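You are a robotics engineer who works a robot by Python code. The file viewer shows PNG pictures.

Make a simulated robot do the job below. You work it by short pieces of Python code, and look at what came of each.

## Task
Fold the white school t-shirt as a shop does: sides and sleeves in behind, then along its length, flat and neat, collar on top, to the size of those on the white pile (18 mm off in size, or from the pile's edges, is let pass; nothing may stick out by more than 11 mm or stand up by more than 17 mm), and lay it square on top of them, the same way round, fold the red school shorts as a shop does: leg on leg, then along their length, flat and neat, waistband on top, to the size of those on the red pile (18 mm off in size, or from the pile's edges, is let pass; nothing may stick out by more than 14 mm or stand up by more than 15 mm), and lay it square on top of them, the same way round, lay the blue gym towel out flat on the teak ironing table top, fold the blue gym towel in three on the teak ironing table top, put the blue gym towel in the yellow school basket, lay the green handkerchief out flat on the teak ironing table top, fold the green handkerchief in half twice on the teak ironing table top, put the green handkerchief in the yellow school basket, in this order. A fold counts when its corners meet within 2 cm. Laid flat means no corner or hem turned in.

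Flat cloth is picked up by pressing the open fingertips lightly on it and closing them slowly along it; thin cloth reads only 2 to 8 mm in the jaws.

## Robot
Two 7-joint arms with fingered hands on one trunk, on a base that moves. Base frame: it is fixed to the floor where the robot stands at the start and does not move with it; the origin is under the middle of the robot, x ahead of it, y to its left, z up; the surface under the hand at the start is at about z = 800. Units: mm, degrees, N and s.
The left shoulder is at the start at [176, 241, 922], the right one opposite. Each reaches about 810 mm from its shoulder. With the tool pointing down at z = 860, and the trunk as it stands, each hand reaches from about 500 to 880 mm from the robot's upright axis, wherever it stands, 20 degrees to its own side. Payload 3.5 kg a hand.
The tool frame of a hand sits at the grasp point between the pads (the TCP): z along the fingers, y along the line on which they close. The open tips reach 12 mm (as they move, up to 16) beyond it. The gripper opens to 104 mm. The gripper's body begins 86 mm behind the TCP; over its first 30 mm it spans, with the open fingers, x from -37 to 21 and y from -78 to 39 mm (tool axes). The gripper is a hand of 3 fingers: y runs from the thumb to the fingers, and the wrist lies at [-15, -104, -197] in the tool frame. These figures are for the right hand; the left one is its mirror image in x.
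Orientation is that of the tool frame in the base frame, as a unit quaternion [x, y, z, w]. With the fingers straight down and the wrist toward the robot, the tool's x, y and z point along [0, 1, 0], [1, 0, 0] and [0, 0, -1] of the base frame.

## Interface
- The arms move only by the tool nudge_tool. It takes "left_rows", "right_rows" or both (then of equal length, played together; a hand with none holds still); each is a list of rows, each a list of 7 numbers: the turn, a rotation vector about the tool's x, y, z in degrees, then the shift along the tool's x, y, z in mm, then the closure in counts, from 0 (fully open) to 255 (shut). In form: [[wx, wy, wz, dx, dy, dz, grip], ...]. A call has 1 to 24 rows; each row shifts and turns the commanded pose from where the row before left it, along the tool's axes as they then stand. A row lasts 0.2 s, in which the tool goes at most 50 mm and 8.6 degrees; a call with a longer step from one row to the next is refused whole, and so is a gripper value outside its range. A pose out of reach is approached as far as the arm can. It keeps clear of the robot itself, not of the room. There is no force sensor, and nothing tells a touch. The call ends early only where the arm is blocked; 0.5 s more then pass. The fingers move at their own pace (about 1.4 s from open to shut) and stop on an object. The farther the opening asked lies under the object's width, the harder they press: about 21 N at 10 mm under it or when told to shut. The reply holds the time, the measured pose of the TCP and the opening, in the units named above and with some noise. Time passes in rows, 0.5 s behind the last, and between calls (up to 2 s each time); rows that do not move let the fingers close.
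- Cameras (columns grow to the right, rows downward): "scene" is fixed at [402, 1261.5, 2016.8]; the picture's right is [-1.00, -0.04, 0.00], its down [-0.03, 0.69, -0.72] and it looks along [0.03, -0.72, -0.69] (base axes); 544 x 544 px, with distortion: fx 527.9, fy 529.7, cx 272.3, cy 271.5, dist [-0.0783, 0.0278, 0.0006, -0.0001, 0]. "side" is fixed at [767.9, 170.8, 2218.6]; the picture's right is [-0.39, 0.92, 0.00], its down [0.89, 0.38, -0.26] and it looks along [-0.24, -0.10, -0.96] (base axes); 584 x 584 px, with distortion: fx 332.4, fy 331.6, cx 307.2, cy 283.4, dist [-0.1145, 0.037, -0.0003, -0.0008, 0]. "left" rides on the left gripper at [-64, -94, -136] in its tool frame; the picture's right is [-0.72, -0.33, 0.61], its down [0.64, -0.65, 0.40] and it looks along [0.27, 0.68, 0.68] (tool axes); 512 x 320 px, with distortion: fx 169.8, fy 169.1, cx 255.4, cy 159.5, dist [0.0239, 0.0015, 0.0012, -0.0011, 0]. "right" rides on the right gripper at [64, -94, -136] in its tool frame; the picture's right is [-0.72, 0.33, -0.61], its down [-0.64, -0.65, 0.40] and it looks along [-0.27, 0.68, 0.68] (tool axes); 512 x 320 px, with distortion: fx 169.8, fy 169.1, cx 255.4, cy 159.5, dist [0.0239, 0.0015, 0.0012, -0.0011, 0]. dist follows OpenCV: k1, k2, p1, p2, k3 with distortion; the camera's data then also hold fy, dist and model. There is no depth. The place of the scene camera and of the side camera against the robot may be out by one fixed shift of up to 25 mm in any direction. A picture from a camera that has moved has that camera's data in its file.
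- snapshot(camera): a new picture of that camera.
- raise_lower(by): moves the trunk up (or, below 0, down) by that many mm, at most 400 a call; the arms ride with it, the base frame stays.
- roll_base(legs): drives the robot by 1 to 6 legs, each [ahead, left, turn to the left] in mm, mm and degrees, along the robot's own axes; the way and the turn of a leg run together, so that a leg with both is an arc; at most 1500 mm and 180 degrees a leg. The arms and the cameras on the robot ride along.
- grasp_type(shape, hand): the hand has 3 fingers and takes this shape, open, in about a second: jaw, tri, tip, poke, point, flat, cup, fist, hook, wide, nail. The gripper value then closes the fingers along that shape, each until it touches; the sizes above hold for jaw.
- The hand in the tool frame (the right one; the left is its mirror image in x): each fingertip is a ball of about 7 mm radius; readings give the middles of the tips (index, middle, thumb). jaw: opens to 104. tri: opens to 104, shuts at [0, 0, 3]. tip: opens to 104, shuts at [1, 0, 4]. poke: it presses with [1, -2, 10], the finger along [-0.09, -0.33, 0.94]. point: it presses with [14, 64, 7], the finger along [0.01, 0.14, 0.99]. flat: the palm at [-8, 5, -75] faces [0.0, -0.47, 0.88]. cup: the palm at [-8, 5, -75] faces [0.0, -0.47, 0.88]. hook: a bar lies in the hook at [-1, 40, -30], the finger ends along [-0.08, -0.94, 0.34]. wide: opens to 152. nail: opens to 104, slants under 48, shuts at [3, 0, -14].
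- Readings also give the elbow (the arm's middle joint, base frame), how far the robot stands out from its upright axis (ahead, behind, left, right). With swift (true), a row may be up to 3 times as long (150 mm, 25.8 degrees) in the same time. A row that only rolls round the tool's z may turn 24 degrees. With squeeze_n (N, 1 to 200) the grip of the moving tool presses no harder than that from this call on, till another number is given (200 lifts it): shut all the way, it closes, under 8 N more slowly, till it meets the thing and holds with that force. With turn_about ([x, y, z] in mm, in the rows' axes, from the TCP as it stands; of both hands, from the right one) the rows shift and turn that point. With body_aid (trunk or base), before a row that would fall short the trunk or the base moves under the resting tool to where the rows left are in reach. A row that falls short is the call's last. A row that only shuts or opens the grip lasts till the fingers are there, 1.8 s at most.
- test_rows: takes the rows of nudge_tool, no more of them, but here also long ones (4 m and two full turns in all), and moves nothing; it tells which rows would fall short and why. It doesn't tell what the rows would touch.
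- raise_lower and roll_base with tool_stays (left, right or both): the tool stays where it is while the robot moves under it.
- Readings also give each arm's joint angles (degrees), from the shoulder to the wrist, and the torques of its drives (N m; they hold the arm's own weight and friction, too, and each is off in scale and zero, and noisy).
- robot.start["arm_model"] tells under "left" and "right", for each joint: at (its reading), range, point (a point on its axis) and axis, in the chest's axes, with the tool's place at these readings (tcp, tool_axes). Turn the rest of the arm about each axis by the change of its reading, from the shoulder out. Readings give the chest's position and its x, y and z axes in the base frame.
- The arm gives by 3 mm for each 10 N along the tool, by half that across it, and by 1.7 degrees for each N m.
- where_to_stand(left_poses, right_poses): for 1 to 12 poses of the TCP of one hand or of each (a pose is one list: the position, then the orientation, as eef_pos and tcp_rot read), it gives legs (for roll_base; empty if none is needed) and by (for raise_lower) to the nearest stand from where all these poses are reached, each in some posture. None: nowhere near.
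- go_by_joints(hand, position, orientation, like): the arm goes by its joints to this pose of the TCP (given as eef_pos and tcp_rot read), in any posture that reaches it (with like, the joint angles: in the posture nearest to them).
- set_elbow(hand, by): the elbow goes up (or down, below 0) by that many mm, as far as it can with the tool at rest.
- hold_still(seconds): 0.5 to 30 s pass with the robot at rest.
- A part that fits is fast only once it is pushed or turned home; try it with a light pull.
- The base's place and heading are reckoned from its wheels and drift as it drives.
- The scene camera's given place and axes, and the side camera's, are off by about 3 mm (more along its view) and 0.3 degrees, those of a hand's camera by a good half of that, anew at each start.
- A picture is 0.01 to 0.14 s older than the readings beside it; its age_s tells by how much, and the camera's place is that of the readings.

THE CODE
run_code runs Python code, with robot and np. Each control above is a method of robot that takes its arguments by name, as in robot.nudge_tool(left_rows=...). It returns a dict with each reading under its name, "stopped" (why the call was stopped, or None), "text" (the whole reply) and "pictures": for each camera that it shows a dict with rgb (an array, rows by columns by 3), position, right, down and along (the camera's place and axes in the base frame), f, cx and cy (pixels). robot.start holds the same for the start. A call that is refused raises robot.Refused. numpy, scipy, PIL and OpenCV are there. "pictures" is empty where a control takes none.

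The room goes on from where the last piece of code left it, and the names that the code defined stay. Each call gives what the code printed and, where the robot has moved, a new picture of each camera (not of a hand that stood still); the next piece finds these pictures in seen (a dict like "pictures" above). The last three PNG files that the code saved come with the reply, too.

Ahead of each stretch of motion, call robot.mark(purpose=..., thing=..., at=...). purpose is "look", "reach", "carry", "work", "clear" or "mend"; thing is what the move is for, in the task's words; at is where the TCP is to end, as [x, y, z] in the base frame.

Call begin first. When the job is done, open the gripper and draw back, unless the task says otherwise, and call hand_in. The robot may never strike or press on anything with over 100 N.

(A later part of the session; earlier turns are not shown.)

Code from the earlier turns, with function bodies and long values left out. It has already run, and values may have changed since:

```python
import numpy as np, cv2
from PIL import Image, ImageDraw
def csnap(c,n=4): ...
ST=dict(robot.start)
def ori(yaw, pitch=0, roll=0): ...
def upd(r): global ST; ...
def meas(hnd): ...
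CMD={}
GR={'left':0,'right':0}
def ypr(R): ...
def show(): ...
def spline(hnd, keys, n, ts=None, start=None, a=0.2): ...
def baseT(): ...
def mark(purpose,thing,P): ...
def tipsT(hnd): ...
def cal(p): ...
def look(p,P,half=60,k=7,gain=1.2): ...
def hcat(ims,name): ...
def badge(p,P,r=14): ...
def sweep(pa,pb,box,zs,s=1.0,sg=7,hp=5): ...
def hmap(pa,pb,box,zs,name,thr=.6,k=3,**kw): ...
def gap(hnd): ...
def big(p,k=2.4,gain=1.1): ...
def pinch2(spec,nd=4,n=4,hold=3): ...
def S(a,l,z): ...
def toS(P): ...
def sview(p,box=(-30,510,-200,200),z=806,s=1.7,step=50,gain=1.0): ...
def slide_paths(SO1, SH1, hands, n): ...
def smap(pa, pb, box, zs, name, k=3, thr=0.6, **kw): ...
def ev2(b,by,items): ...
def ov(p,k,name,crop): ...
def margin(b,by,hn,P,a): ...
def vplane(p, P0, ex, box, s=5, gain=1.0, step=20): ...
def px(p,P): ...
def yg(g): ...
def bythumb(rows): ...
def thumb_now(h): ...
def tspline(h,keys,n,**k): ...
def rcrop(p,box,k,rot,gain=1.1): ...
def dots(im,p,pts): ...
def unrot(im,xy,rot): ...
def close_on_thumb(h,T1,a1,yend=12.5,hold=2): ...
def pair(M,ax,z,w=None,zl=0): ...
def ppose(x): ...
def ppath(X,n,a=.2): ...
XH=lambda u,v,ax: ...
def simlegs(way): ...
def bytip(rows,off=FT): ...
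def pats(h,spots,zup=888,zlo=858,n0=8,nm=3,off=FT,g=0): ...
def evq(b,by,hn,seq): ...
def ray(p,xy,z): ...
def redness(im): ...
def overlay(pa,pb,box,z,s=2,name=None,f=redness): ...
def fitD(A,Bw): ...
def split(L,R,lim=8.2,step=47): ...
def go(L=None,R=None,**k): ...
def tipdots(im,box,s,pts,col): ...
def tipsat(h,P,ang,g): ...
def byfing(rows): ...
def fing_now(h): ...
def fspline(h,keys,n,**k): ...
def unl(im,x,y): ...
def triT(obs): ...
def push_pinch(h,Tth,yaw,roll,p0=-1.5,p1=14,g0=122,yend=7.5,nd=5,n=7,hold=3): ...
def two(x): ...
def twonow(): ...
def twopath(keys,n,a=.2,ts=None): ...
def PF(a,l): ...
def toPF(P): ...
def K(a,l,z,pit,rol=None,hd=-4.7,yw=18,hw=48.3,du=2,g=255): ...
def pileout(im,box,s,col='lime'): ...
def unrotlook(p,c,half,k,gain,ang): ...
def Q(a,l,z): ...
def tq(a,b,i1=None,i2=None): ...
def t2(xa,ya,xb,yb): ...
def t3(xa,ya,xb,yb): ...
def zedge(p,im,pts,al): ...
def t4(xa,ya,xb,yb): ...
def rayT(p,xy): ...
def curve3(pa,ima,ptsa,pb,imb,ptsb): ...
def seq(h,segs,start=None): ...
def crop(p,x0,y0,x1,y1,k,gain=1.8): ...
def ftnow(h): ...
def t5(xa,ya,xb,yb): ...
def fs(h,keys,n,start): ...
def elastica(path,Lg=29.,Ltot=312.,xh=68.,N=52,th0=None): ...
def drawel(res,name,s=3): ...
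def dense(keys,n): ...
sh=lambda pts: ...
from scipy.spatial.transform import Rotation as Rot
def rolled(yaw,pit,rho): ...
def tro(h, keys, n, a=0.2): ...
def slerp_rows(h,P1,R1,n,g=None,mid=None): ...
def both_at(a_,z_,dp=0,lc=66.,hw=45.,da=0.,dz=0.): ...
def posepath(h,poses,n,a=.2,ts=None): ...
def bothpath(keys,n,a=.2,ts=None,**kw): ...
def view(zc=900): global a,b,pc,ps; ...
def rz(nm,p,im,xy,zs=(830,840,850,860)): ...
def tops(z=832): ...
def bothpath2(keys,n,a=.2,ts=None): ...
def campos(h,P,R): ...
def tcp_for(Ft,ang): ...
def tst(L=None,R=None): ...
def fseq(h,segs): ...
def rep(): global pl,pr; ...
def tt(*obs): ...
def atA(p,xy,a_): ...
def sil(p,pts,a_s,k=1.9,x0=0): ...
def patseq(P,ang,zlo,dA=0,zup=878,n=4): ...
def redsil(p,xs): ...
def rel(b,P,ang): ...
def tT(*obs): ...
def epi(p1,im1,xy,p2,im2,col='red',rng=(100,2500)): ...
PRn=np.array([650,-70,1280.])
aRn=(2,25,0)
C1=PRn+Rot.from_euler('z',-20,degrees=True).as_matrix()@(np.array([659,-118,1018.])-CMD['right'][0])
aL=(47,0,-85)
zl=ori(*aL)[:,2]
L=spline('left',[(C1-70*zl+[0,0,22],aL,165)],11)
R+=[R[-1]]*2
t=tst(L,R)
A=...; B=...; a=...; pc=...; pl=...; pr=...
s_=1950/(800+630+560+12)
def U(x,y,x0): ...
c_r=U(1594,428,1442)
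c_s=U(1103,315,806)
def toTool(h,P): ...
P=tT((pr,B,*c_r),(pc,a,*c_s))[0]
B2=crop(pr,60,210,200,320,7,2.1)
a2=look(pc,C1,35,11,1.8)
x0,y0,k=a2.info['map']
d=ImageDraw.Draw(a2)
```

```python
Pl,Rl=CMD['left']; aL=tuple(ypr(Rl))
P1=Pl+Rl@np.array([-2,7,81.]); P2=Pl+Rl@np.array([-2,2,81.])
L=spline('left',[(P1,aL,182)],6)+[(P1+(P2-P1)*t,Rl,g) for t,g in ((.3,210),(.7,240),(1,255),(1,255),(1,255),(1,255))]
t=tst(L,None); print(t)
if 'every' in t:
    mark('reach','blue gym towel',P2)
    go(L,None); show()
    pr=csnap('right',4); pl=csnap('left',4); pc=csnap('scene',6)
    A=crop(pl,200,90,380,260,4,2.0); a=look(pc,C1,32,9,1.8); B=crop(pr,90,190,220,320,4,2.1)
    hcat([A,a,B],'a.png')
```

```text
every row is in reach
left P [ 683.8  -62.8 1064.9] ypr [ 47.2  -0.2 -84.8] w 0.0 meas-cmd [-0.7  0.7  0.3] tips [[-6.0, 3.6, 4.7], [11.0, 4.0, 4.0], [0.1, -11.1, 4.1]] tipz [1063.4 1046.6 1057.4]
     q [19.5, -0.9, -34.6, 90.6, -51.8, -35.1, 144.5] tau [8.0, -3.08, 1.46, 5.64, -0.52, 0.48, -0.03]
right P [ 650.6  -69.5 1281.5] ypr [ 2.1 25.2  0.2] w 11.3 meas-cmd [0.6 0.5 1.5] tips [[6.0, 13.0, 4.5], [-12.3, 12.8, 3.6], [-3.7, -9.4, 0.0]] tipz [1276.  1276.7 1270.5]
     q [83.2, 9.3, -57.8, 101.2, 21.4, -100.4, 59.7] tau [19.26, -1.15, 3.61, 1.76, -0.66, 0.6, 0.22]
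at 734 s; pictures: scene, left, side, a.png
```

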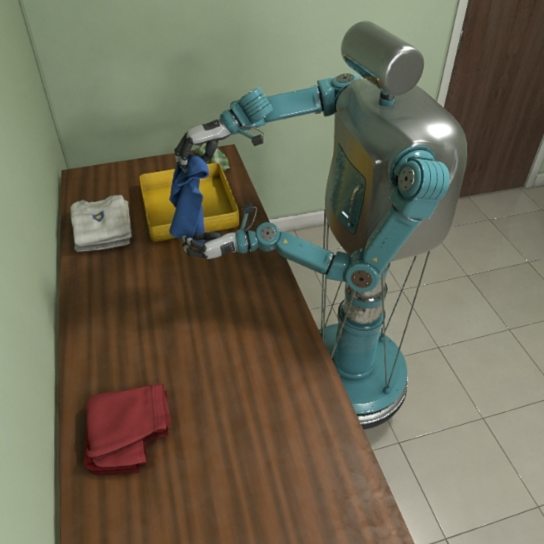

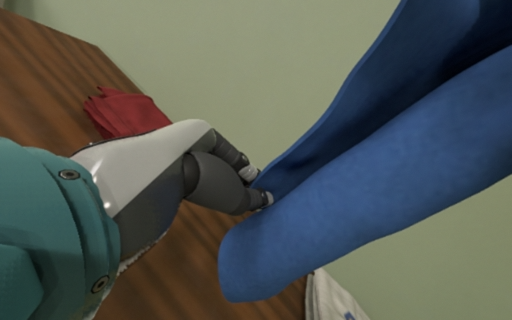

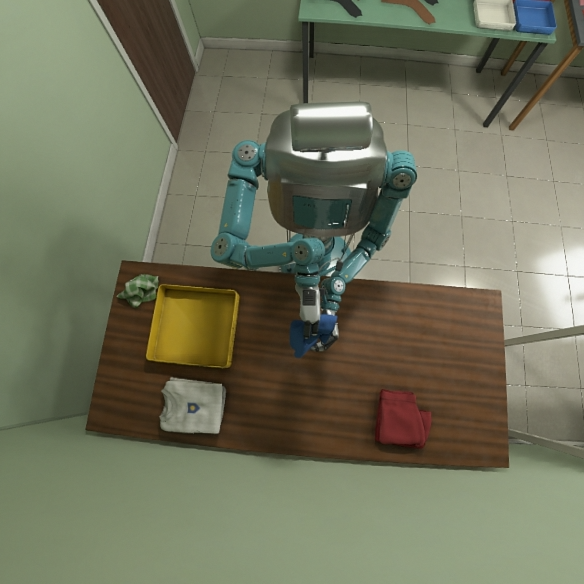

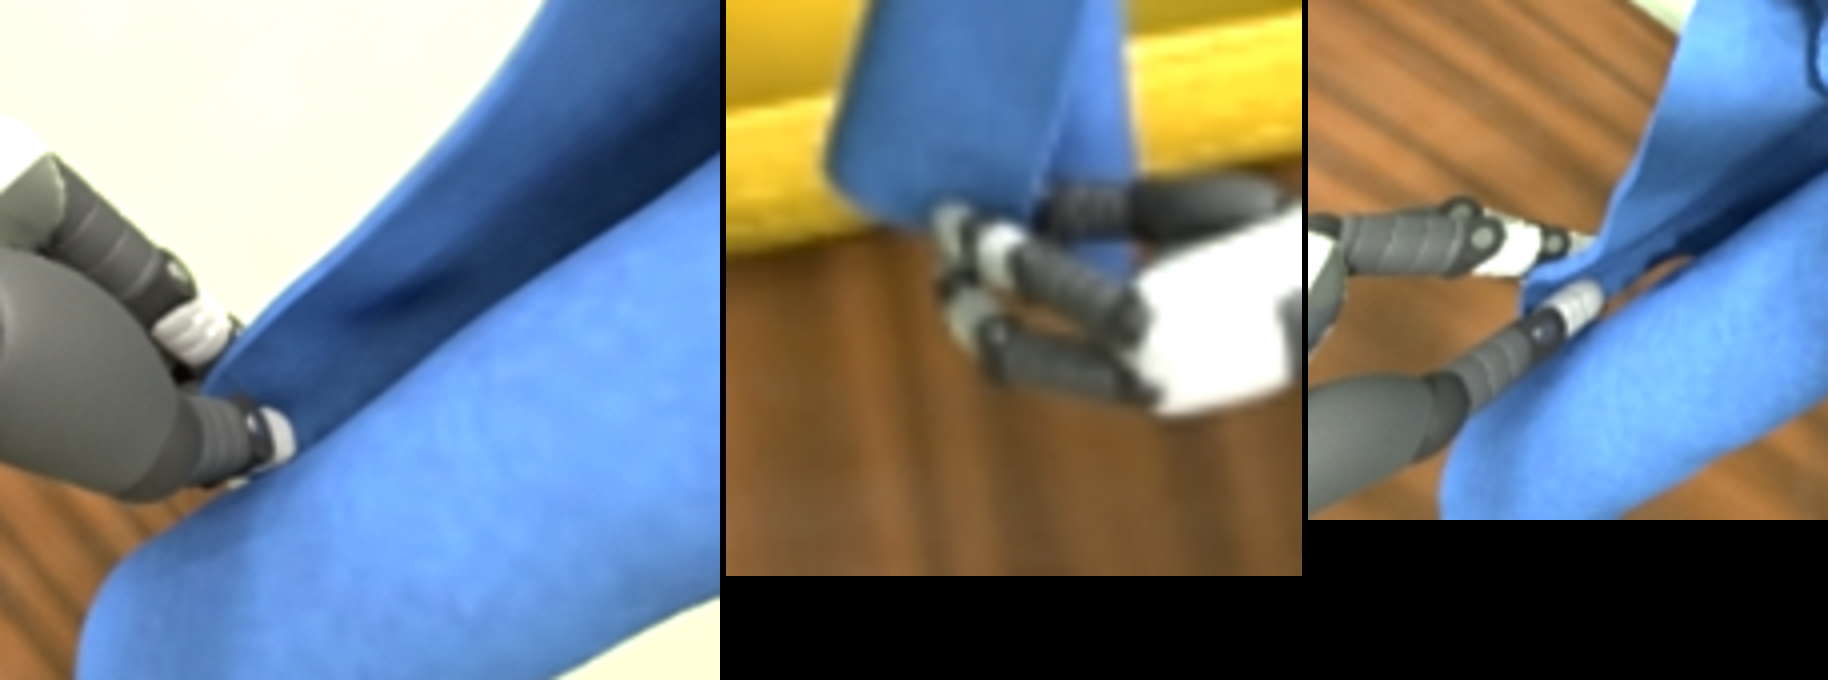

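```python
L=seq('left',[([((668,10,1110),(35,5,-72),255),((650,45,1215),(18,12,-55),255)],10),([((650,46,1222),(17,13,-53),255)],4,0),([((650,30,1340),(8,20,-40),255)],8)])
R=seq('right',[([((650,-120,1245),(6,25,0),255),((650,-155,1190),(12,25,0),255)],10),([((650,-157,1188),(12,25,0),120)],4,0),([((625,-250,1215),(12,20,20),100)],8)])
t=tst(L,R); print(t)
print([int(np.linalg.norm(l_[0]-r_[0])) for l_,r_ in zip(L,R)])
if 'every' in t:
    mark('work','blue gym towel',L[-1][0])
    go(L,R); upd(robot.hold_still(seconds=1.5)); show(); print(ST['left_elbow'],ST['right_elbow'])
    pr=csnap('right',4); pl=csnap('left',4); pc=csnap('scene',6); ps=csnap('side',4)
    hcat([look(pc,(650,30,1100),100,4,1.6),look(ps,(650,0,1150),50,8,1.8)],'a.png')
    hcat([big(pl,1.9,1.7),big(pr,1.9,1.7)],'b.png')
```

```text
every row is in reach
[214, 204, 196, 190, 185, 183, 185, 191, 198, 201, 202, 203, 204, 205, 210, 223, 238, 254, 270, 287, 302, 307]
left P [ 650.3   30.6 1342.5] ypr [  8.   20.2 -40. ] w 0.0 meas-cmd [0.3 0.6 2.5] tips [[-6.5, 4.9, 4.2], [12.0, 2.4, 4.3], [-0.1, -8.0, 3.2]] tipz [1338.  1325.3 1331.2]
     q [77.0, 29.2, -40.4, 113.6, 37.2, -90.1, 86.1] tau [11.6, 0.88, 5.26, 0.7, -0.74, 0.73, 0.08]
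right P [ 626.7 -251.4 1215.9] ypr [12.  20.  20.1] w 62.4 meas-cmd [ 1.7 -1.4  0.9] tips [[6.7, 38.1, 4.5], [-11.4, 39.1, 4.6], [0.2, -39.0, 2.8]] tipz [1219.4 1213.5 1194. ]
     q [60.4, 52.4, -39.7, 117.8, 54.1, -65.9, 51.9] tau [14.93, 2.35, 3.77, 1.73, -0.28, 0.91, 0.16]
[301.1, 414.0, 1254.4] [439.3, -418.1, 1219.7]
at 742 s; pictures: scene, right, left, side, a.png, b.png
```

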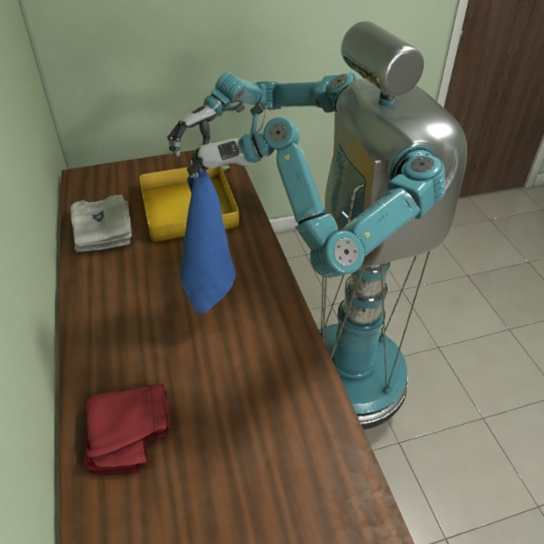

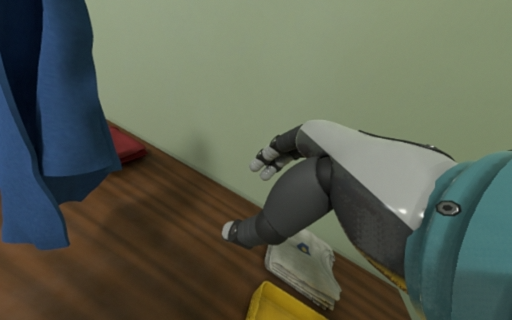

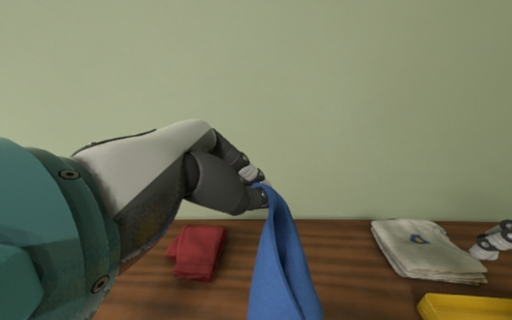

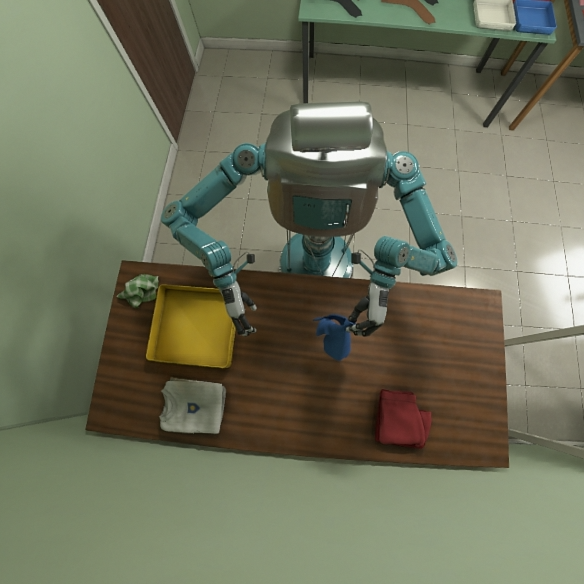

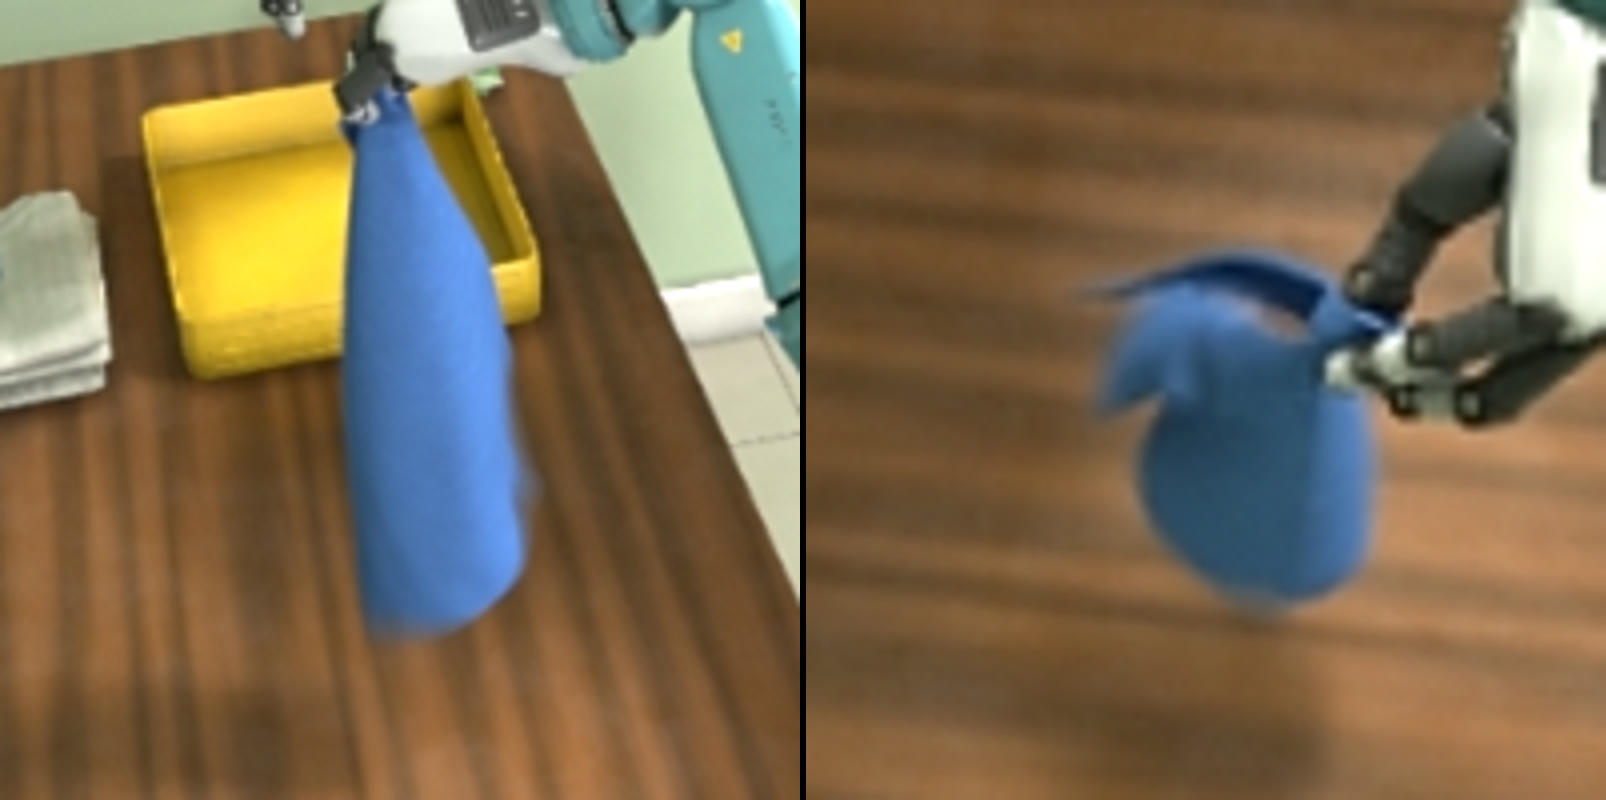

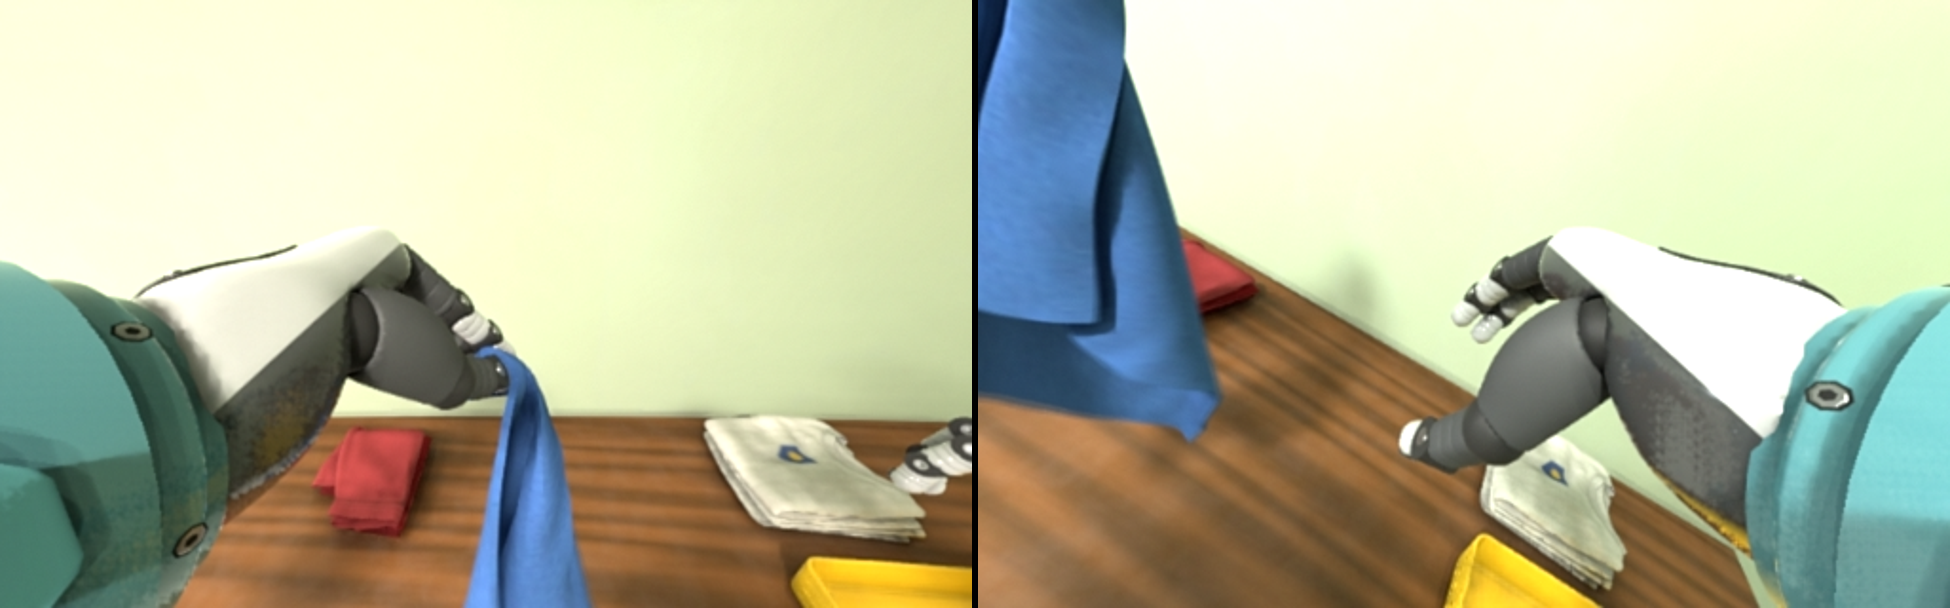

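```python
upd(robot.hold_still(seconds=2.)); print(ST['left_fingertips'],ST['time_s'])
p1=[csnap('right',1) for i in range(1)]; 
pr=csnap('right',2); pl=csnap('left',2); pc=csnap('scene',2); ps=csnap('side',2)
upd(robot.hold_still(seconds=.5))
pr2=csnap('right',2); pc2=csnap('scene',2); ps2=csnap('side',2)
hcat([crop(pc,160,150,260,335,4,1.6),crop(pc2,160,150,260,335,4,1.6),look(ps,(650,0,1150),35,7,1.8),look(ps2,(650,0,1150),35,7,1.8)],'a.png')
hcat([crop(pr,0,0,200,300,3,1.9),crop(pr2,0,0,200,300,3,1.9),crop(pl,225,155,305,235,8,1.9)],'b.png')
```

```text
[[-6.5, 4.9, 4.2], [12.0, 2.4, 4.3], [-0.1, -8.0, 3.2]] 745.7
at 747 s; pictures: scene, side, a.png, b.png
```

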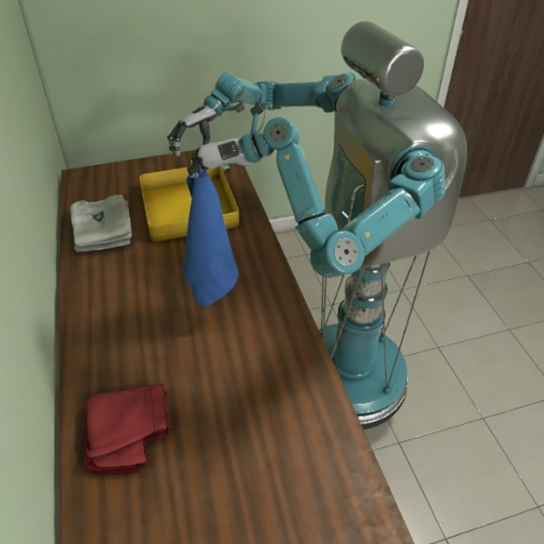

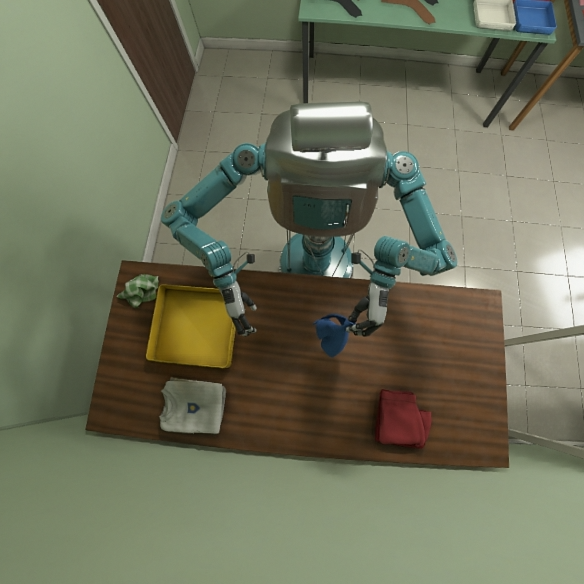

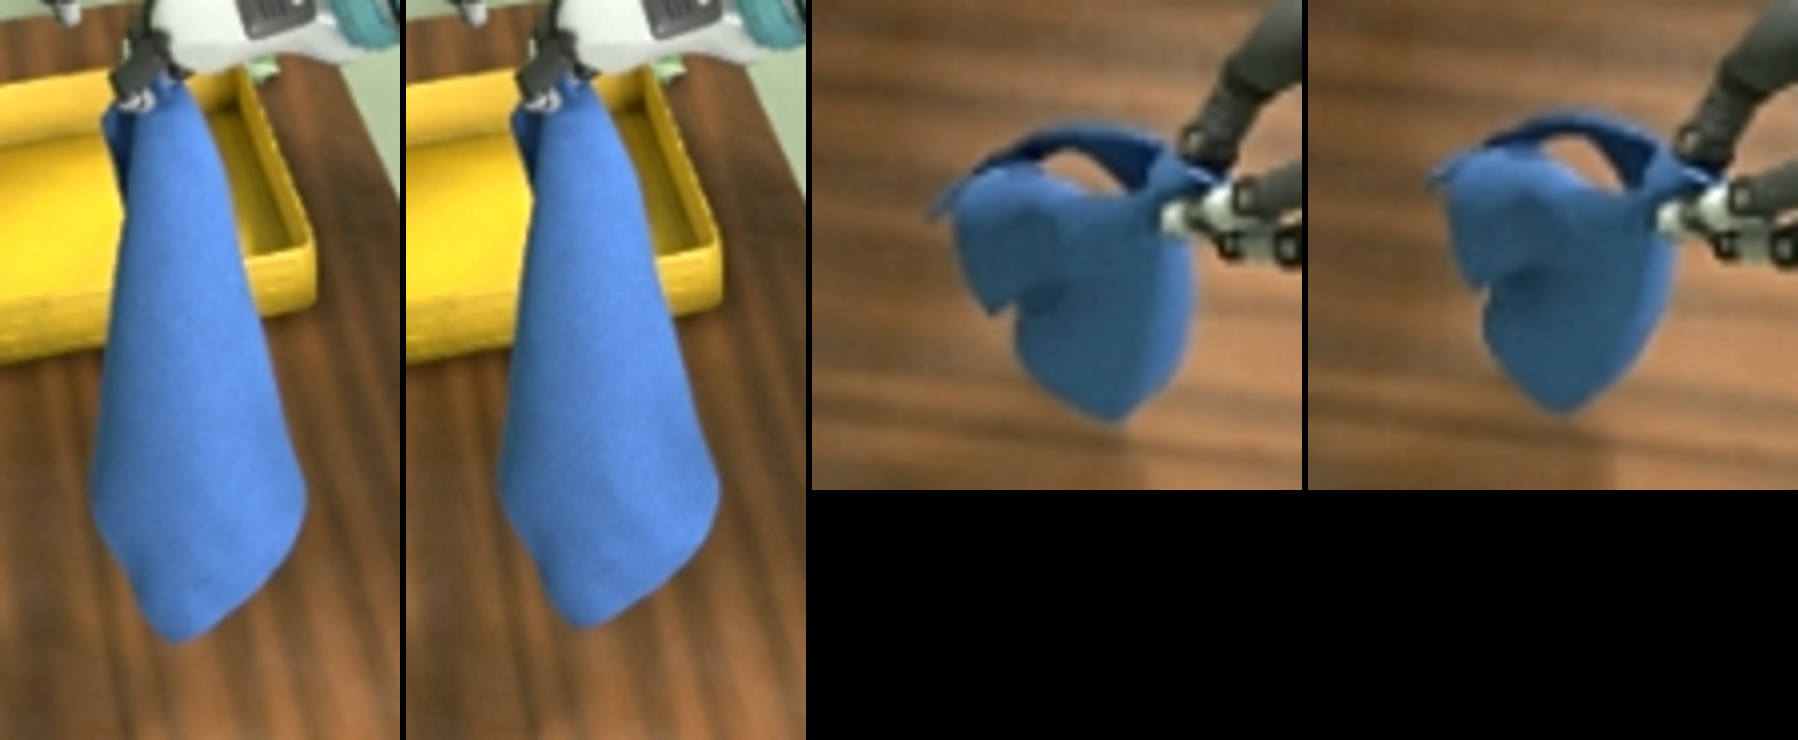

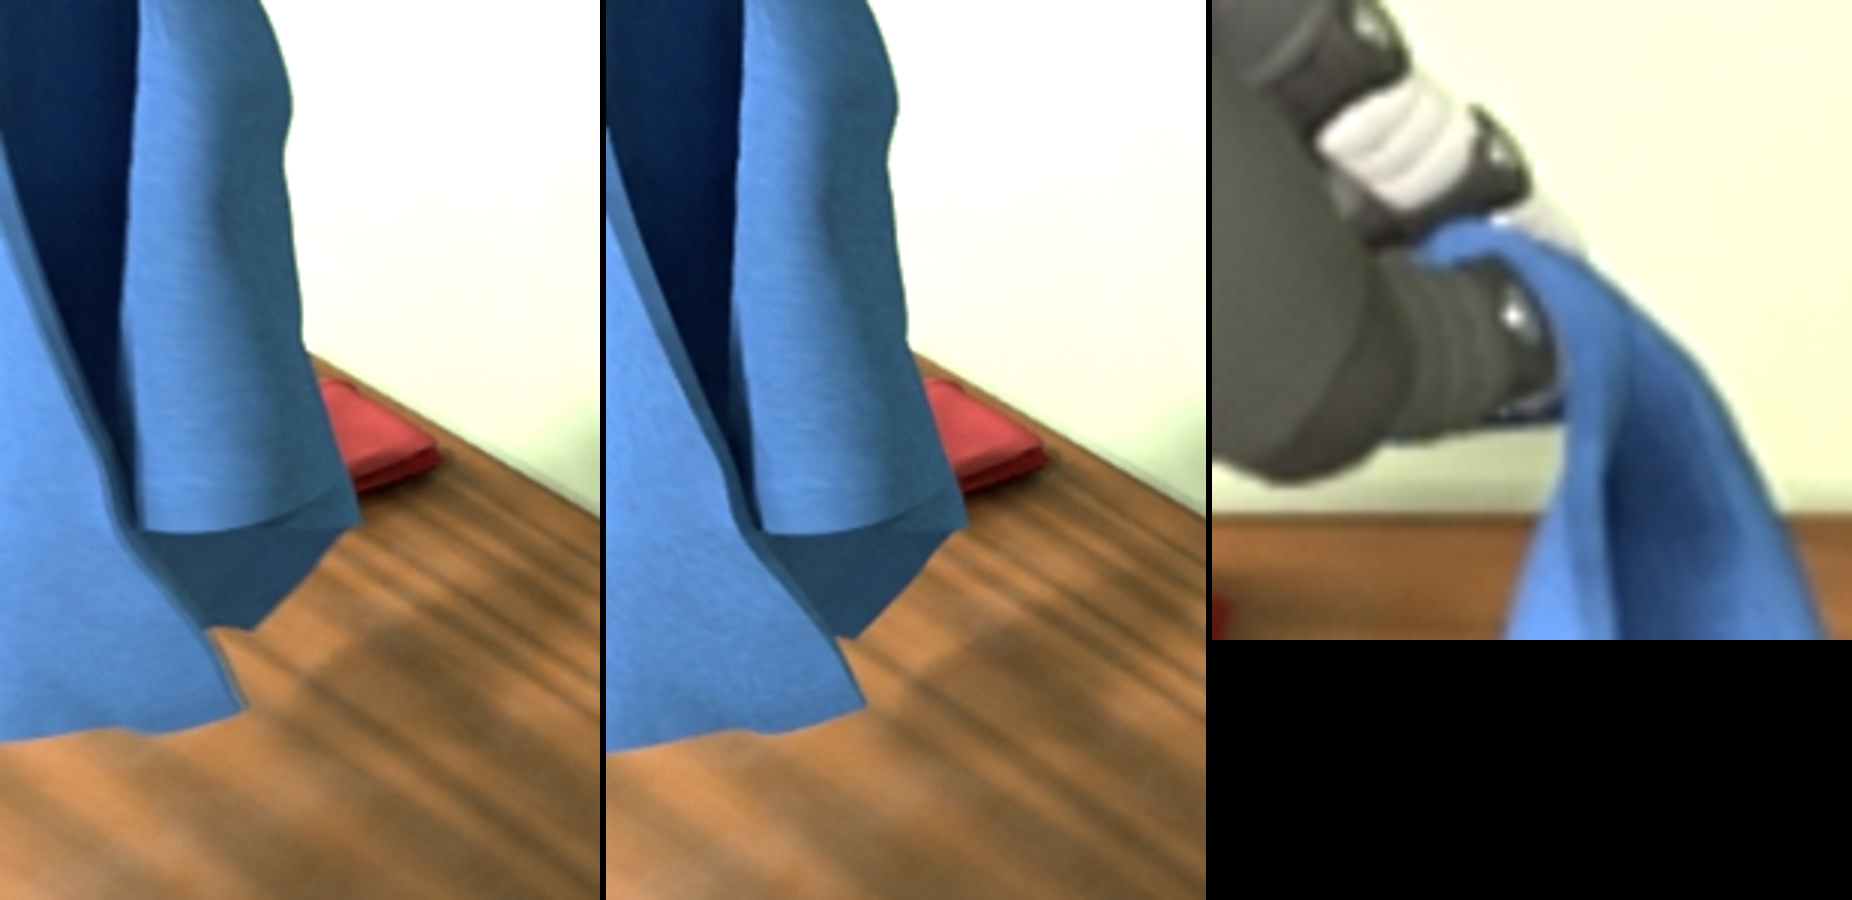

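```python
pr=csnap('right',4); pl=csnap('left',2); pc=csnap('scene',6); ps=csnap('side',8)
B=crop(pr,0,120,160,280,5,1.9); b=crop(ps,308,305,358,365,12,1.9); a=crop(pc,170,160,250,320,5,1.6)
hcat([B,b,a],'a.png')
```

```text
at 749 s; pictures: a.png
```

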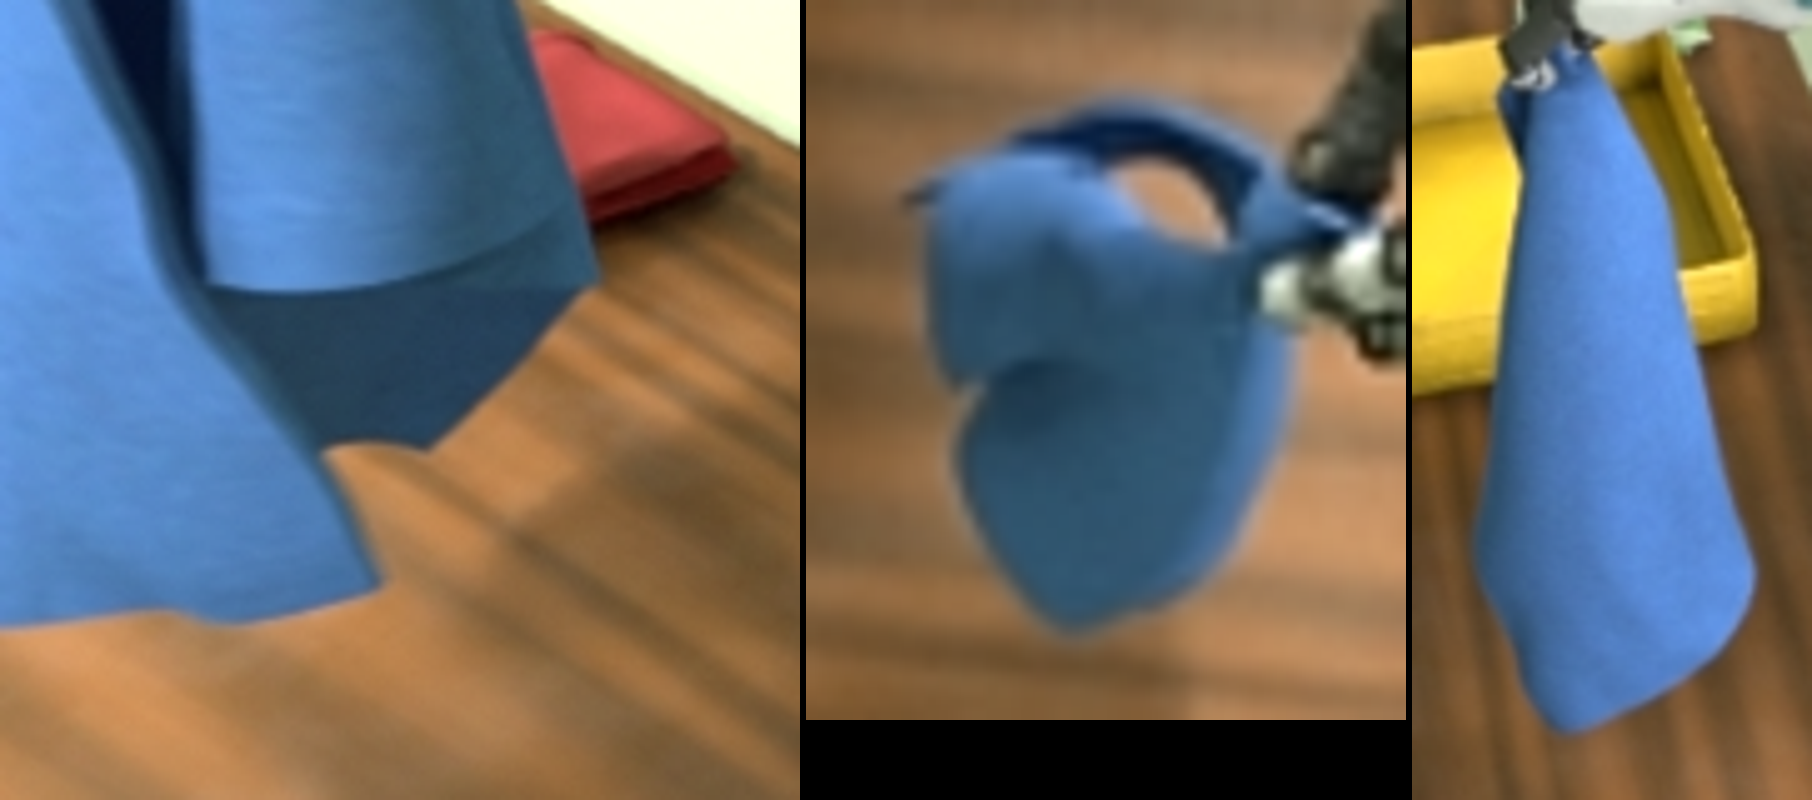

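```python
T0=np.array(meas('left')[0]) if False else CMD['left'][0]
for nm,obs in (('near corner',((pr,B,385,587),(ps,b,902-806,203))),('far corner',((pr,B,600,282),(ps,b,958-806,390))),('far corner b',((pr,B,600,282),(ps,b,1075-806,638))),('lowest',((pr,B,428,450),(ps,b,1075-806,638))),('lowest sc',((pr,B,428,450),(pc,a,1568-1412,735))),('sc 2',((pr,B,600,282),(pc,a,1478-1412,560))),('hem c',((pr,B,560,208),(ps,b,958-806,390))),('hem d',((pr,B,208,283),(ps,b,1010-806,155)))):
    P,res=tT(*obs); print(nm,P,res,np.linalg.norm(np.array(P)-T0).round(0))
B2=crop(pr,0,0,200,280,3,1.9)
for xy,col in (((902-806,203),'red'),((958-806,390),'lime'),((1075-806,638),'white')):
    epi(ps,b,xy,pr,B2,col,(900,1400))
hcat([B2],'a.png')
```

```text
near corner [594.8, -56.7, 1007.1] [4.1, 4.1] 348.0
far corner [661.2, -41.4, 1078.4] [8.9, 8.9] 271.0
far corner b [717.5, 7.9, 1009.1] [1.3, 1.3] 338.0
lowest [694.2, 27.9, 912.8] [24.4, 24.4] 429.0
lowest sc [681.2, 51.2, 902.8] [0.9, 0.9] 439.0
sc 2 [715.3, 8.1, 1010.1] [0.6, 0.6] 337.0
hem c [659.7, -37.3, 1107.2] [2.2, 2.2] 243.0
hem d [592.2, -26.3, 1111.0] [0.4, 0.4] 243.0
at 749 s; pictures: a.png
```

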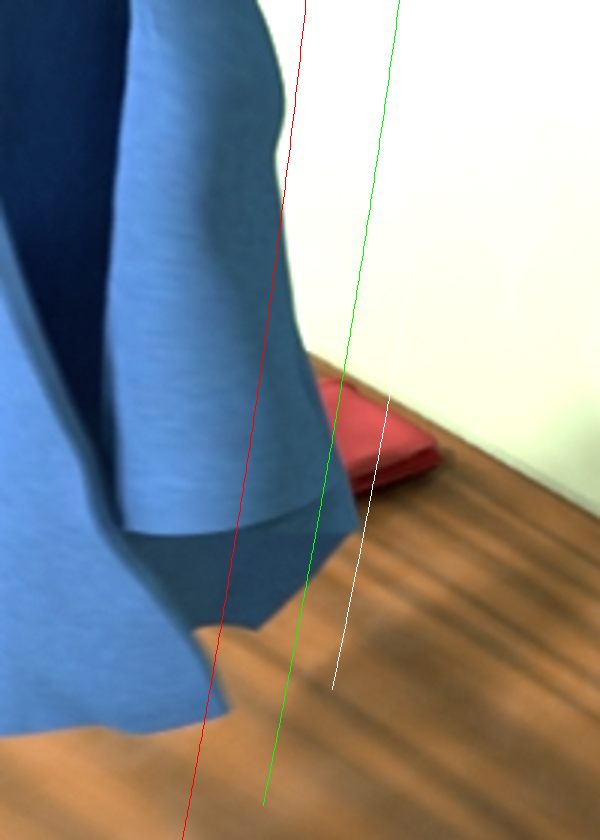

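```python
PLn=np.array([660,15,1340.]); aLn=(-74,20,-40)
Cs=PLn+Rot.from_euler('z',-82,degrees=True).as_matrix()@(np.array([660,-37,1107.])-CMD['left'][0]); print(Cs)
aR=(36,0,55); zr=ori(*aR)[:,2]; hz=np.array([-np.sin(np.radians(36)),np.cos(np.radians(36)),0])
L=spline('left',[(PLn,aLn,255)],20,a=.45); R=spline('right',[(Cs-110*hz+[0,0,45],aR,175)],16); R=[(CMD['right'][0],CMD['right'][1],GR['right'])]*4+R
t=tst(L,R); print(t,R[-1][0])
print([int(np.linalg.norm(campos('left',P,Rm)-campos('right',P2,R2))) for (P,Rm,g),(P2,R2,g2) in zip(L,R)])
print(campos('left',*L[-1][:2]),campos('right',*R[-1][:2]))
```

```text
[ 595.0437704    -4.22727845 1107.        ]
every row is in reach [ 659.70014816  -93.21914783 1152.        ]
[305, 307, 311, 317, 324, 332, 341, 352, 363, 374, 384, 392, 397, 400, 401, 400, 399, 397, 396, 396]
[ 634.80367333  148.05512695 1454.40925799] [ 627.55763216 -208.90112191 1282.43212618]
at 750 s; pictures: scene, side
```

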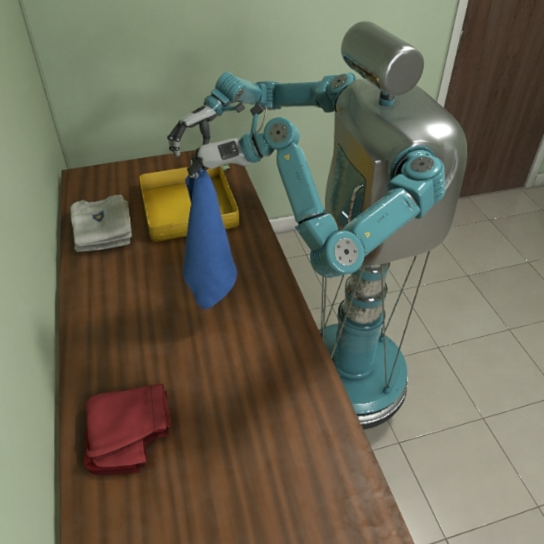

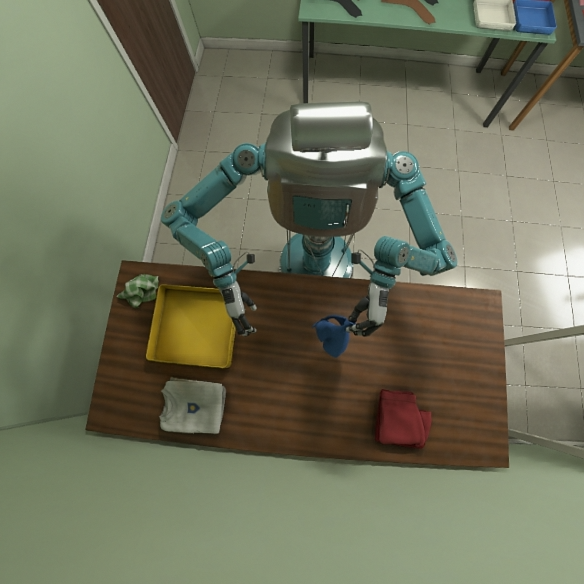

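```python
import inspect
show()
print(len(L),len(R),L[-1],R[-1])
```

```text
left P [ 650.3   30.5 1342.5] ypr [  8.   20.2 -40. ] w 0.0 meas-cmd [0.3 0.5 2.5] tips [[-6.5, 4.9, 4.2], [12.0, 2.4, 4.3], [-0.1, -8.0, 3.2]] tipz [1338.  1325.3 1331.2]
     q [77.1, 29.2, -40.4, 113.6, 37.2, -90.1, 86.1] tau [11.8, 0.74, 5.41, 0.6, -0.67, 0.72, 0.07]
right P [ 626.7 -251.4 1215.9] ypr [12.  20.  20.1] w 62.4 meas-cmd [ 1.7 -1.4  0.9] tips [[6.7, 38.1, 4.5], [-11.4, 39.1, 4.6], [0.2, -39.0, 2.8]] tipz [1219.4 1213.5 1194. ]
     q [60.4, 52.4, -39.7, 117.8, 54.1, -65.9, 51.9] tau [15.1, 2.29, 3.76, 1.81, -0.29, 0.95, 0.13]
20 20 (array([ 660.,   15., 1340.]), array([[ 0.73636918,  0.47034423, -0.48635043],
       [ 0.21115046, -0.84269267, -0.4952621 ],
       [-0.64278761,  0.26200263, -0.71984631]]), np.float64(255.0)) (array([ 659.70014816,  -93.21914783, 1152.        ]), array([[-0.33713977,  0.80901699, -0.48148549],
       [ 0.46403308,  0.58778525,  0.66270792],
       [ 0.81915204,  0.        , -0.57357644]]), np.float64(175.0))
at 750 s; pictures: none, as the robot has not moved
```

```python
import types
names=[k for k,v in list(globals().items()) if isinstance(v,types.FunctionType)]
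sc=csnap('scene',4); sd=csnap('side',4); rc=csnap('right',3); lc=csnap('left',3)
a=look(sc,(650,0,1120),100,4,1.2); b=look(sd,(650,-50,1150),100,4,1.2)
hcat([a,b],'a.png')
hcat([big(rc,2,1.4)],'b.png')
hcat([big(sc,2,1.1)],'c.png')
print(baseT())
```

```text
(np.float64(94.3971892471539), np.float64(-65.2731851030156), np.float64(-0.32157190935606117))
at 750 s; pictures: a.png, b.png, c.png
```

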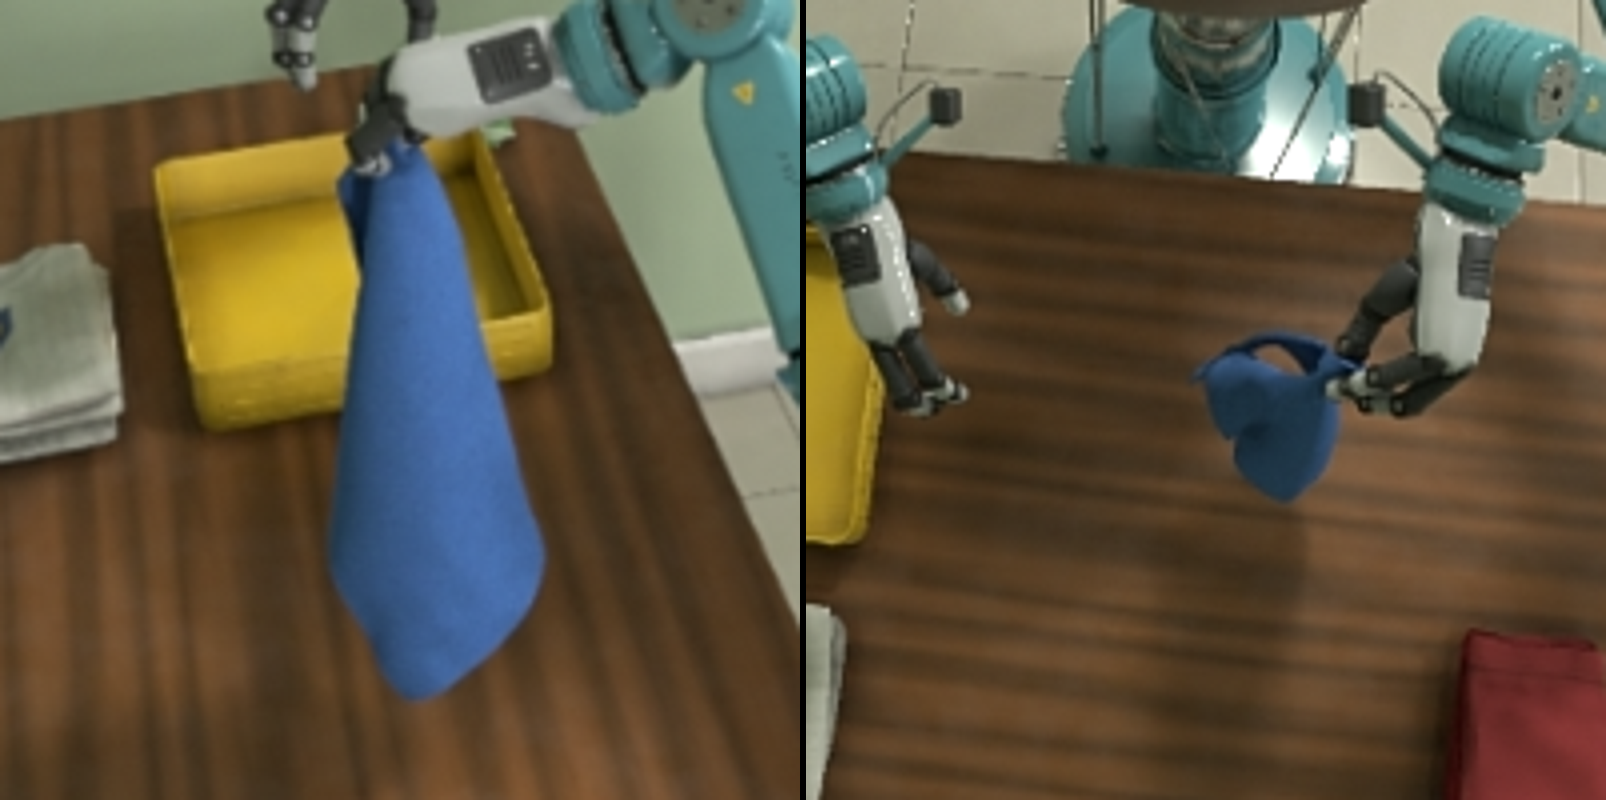

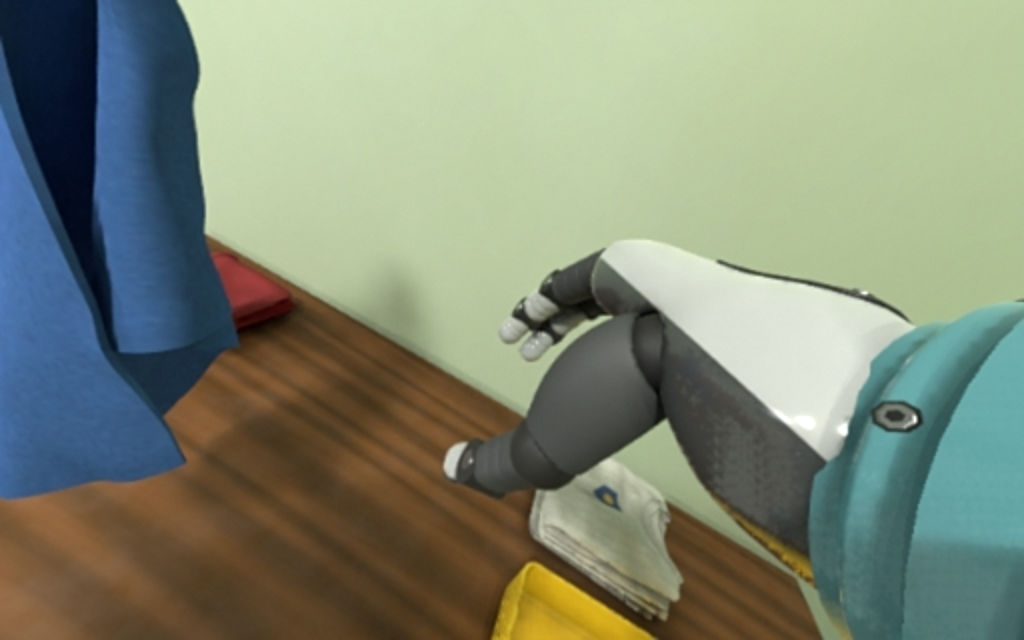

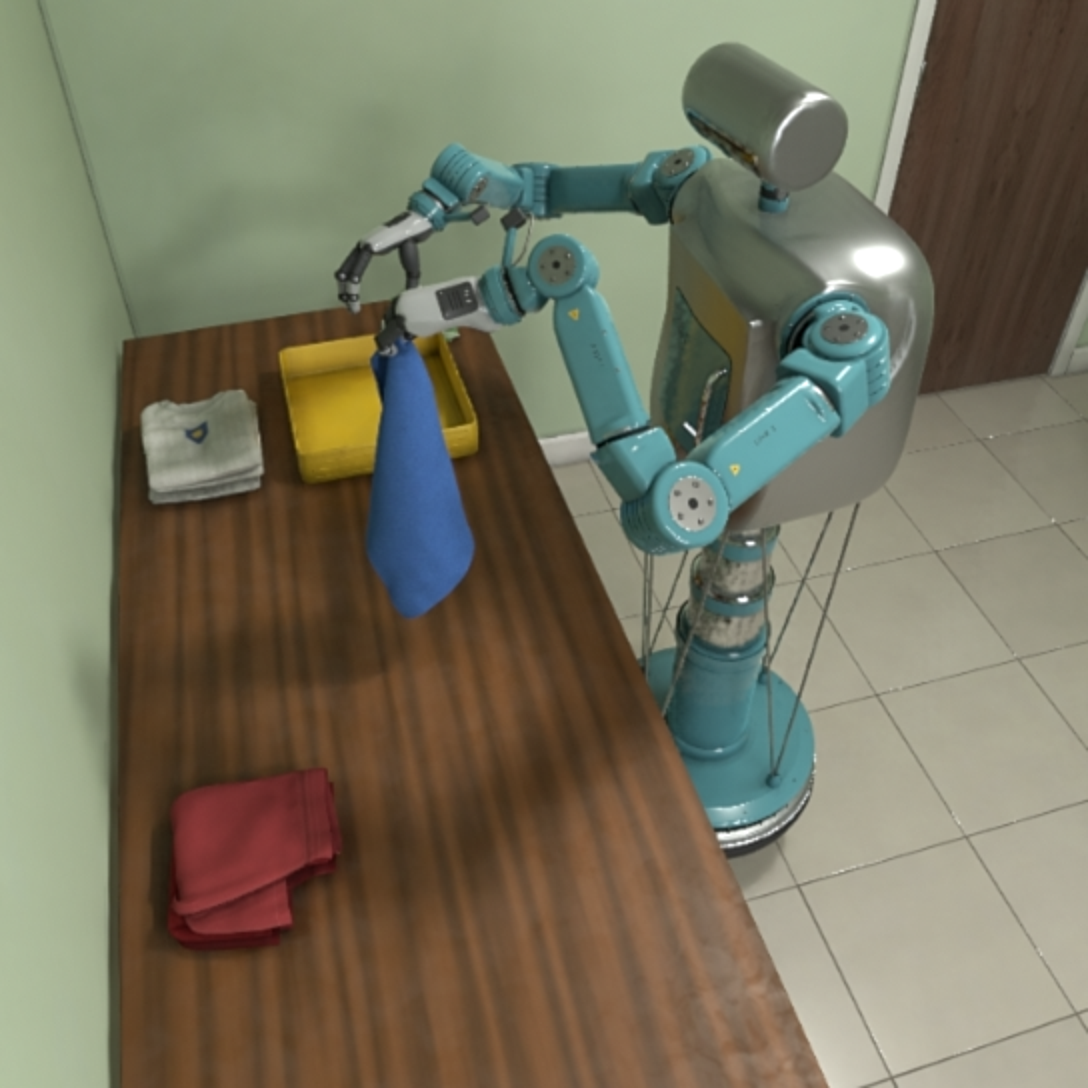

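```python
print(tst(L,R))
mark('reach','blue gym towel',R[-1][0]); go(L,R)
upd(robot.hold_still(seconds=2.0))
show(); print(ST['left_elbow'],ST['right_elbow'])
sc=csnap('scene',4); sd=csnap('side',4); rc=csnap('right',3); lc=csnap('left',3)
a=look(sc,(630,0,1120),100,4,1.2); b=look(sd,(630,-30,1150),100,4,1.2)
hcat([a,b],'a.png')
hcat([big(rc,2,1.4)],'b.png')
hcat([big(lc,2,1.4)],'c.png')
```

```text
every row is in reach
left P [ 655.7   16.4 1339. ] ypr [-70.3  19.8 -39.7] w 0.0 meas-cmd [-4.3  1.4 -1. ] tips [[-5.6, 3.7, 4.7], [11.5, 2.2, 3.2], [-1.6, -6.7, 2.0]] tipz [1333.1 1322.9 1329.8]
     q [100.3, 7.3, -31.6, 15.9, 99.7, -99.7, -27.0] tau [15.11, 0.29, 2.42, 3.58, 0.85, 0.24, 0.07]
right P [ 660.6  -93.2 1152.4] ypr [35.6 -0.4 55.2] w 32.1 meas-cmd [0.9 0.  0.4] tips [[6.3, 23.4, 3.9], [-10.9, 22.5, 4.7], [-0.5, -23.9, 3.2]] tipz [1148.3 1133.7 1143.3]
     q [68.4, 15.5, -40.4, 52.9, 99.7, -74.2, 3.1] tau [22.04, -0.49, 2.22, 4.81, 0.49, 0.43, 0.09]
[356.1, 315.6, 1372.8] [490.0, -235.6, 1203.5]
at 757 s; pictures: scene, right, left, side, a.png, b.png, c.png
```

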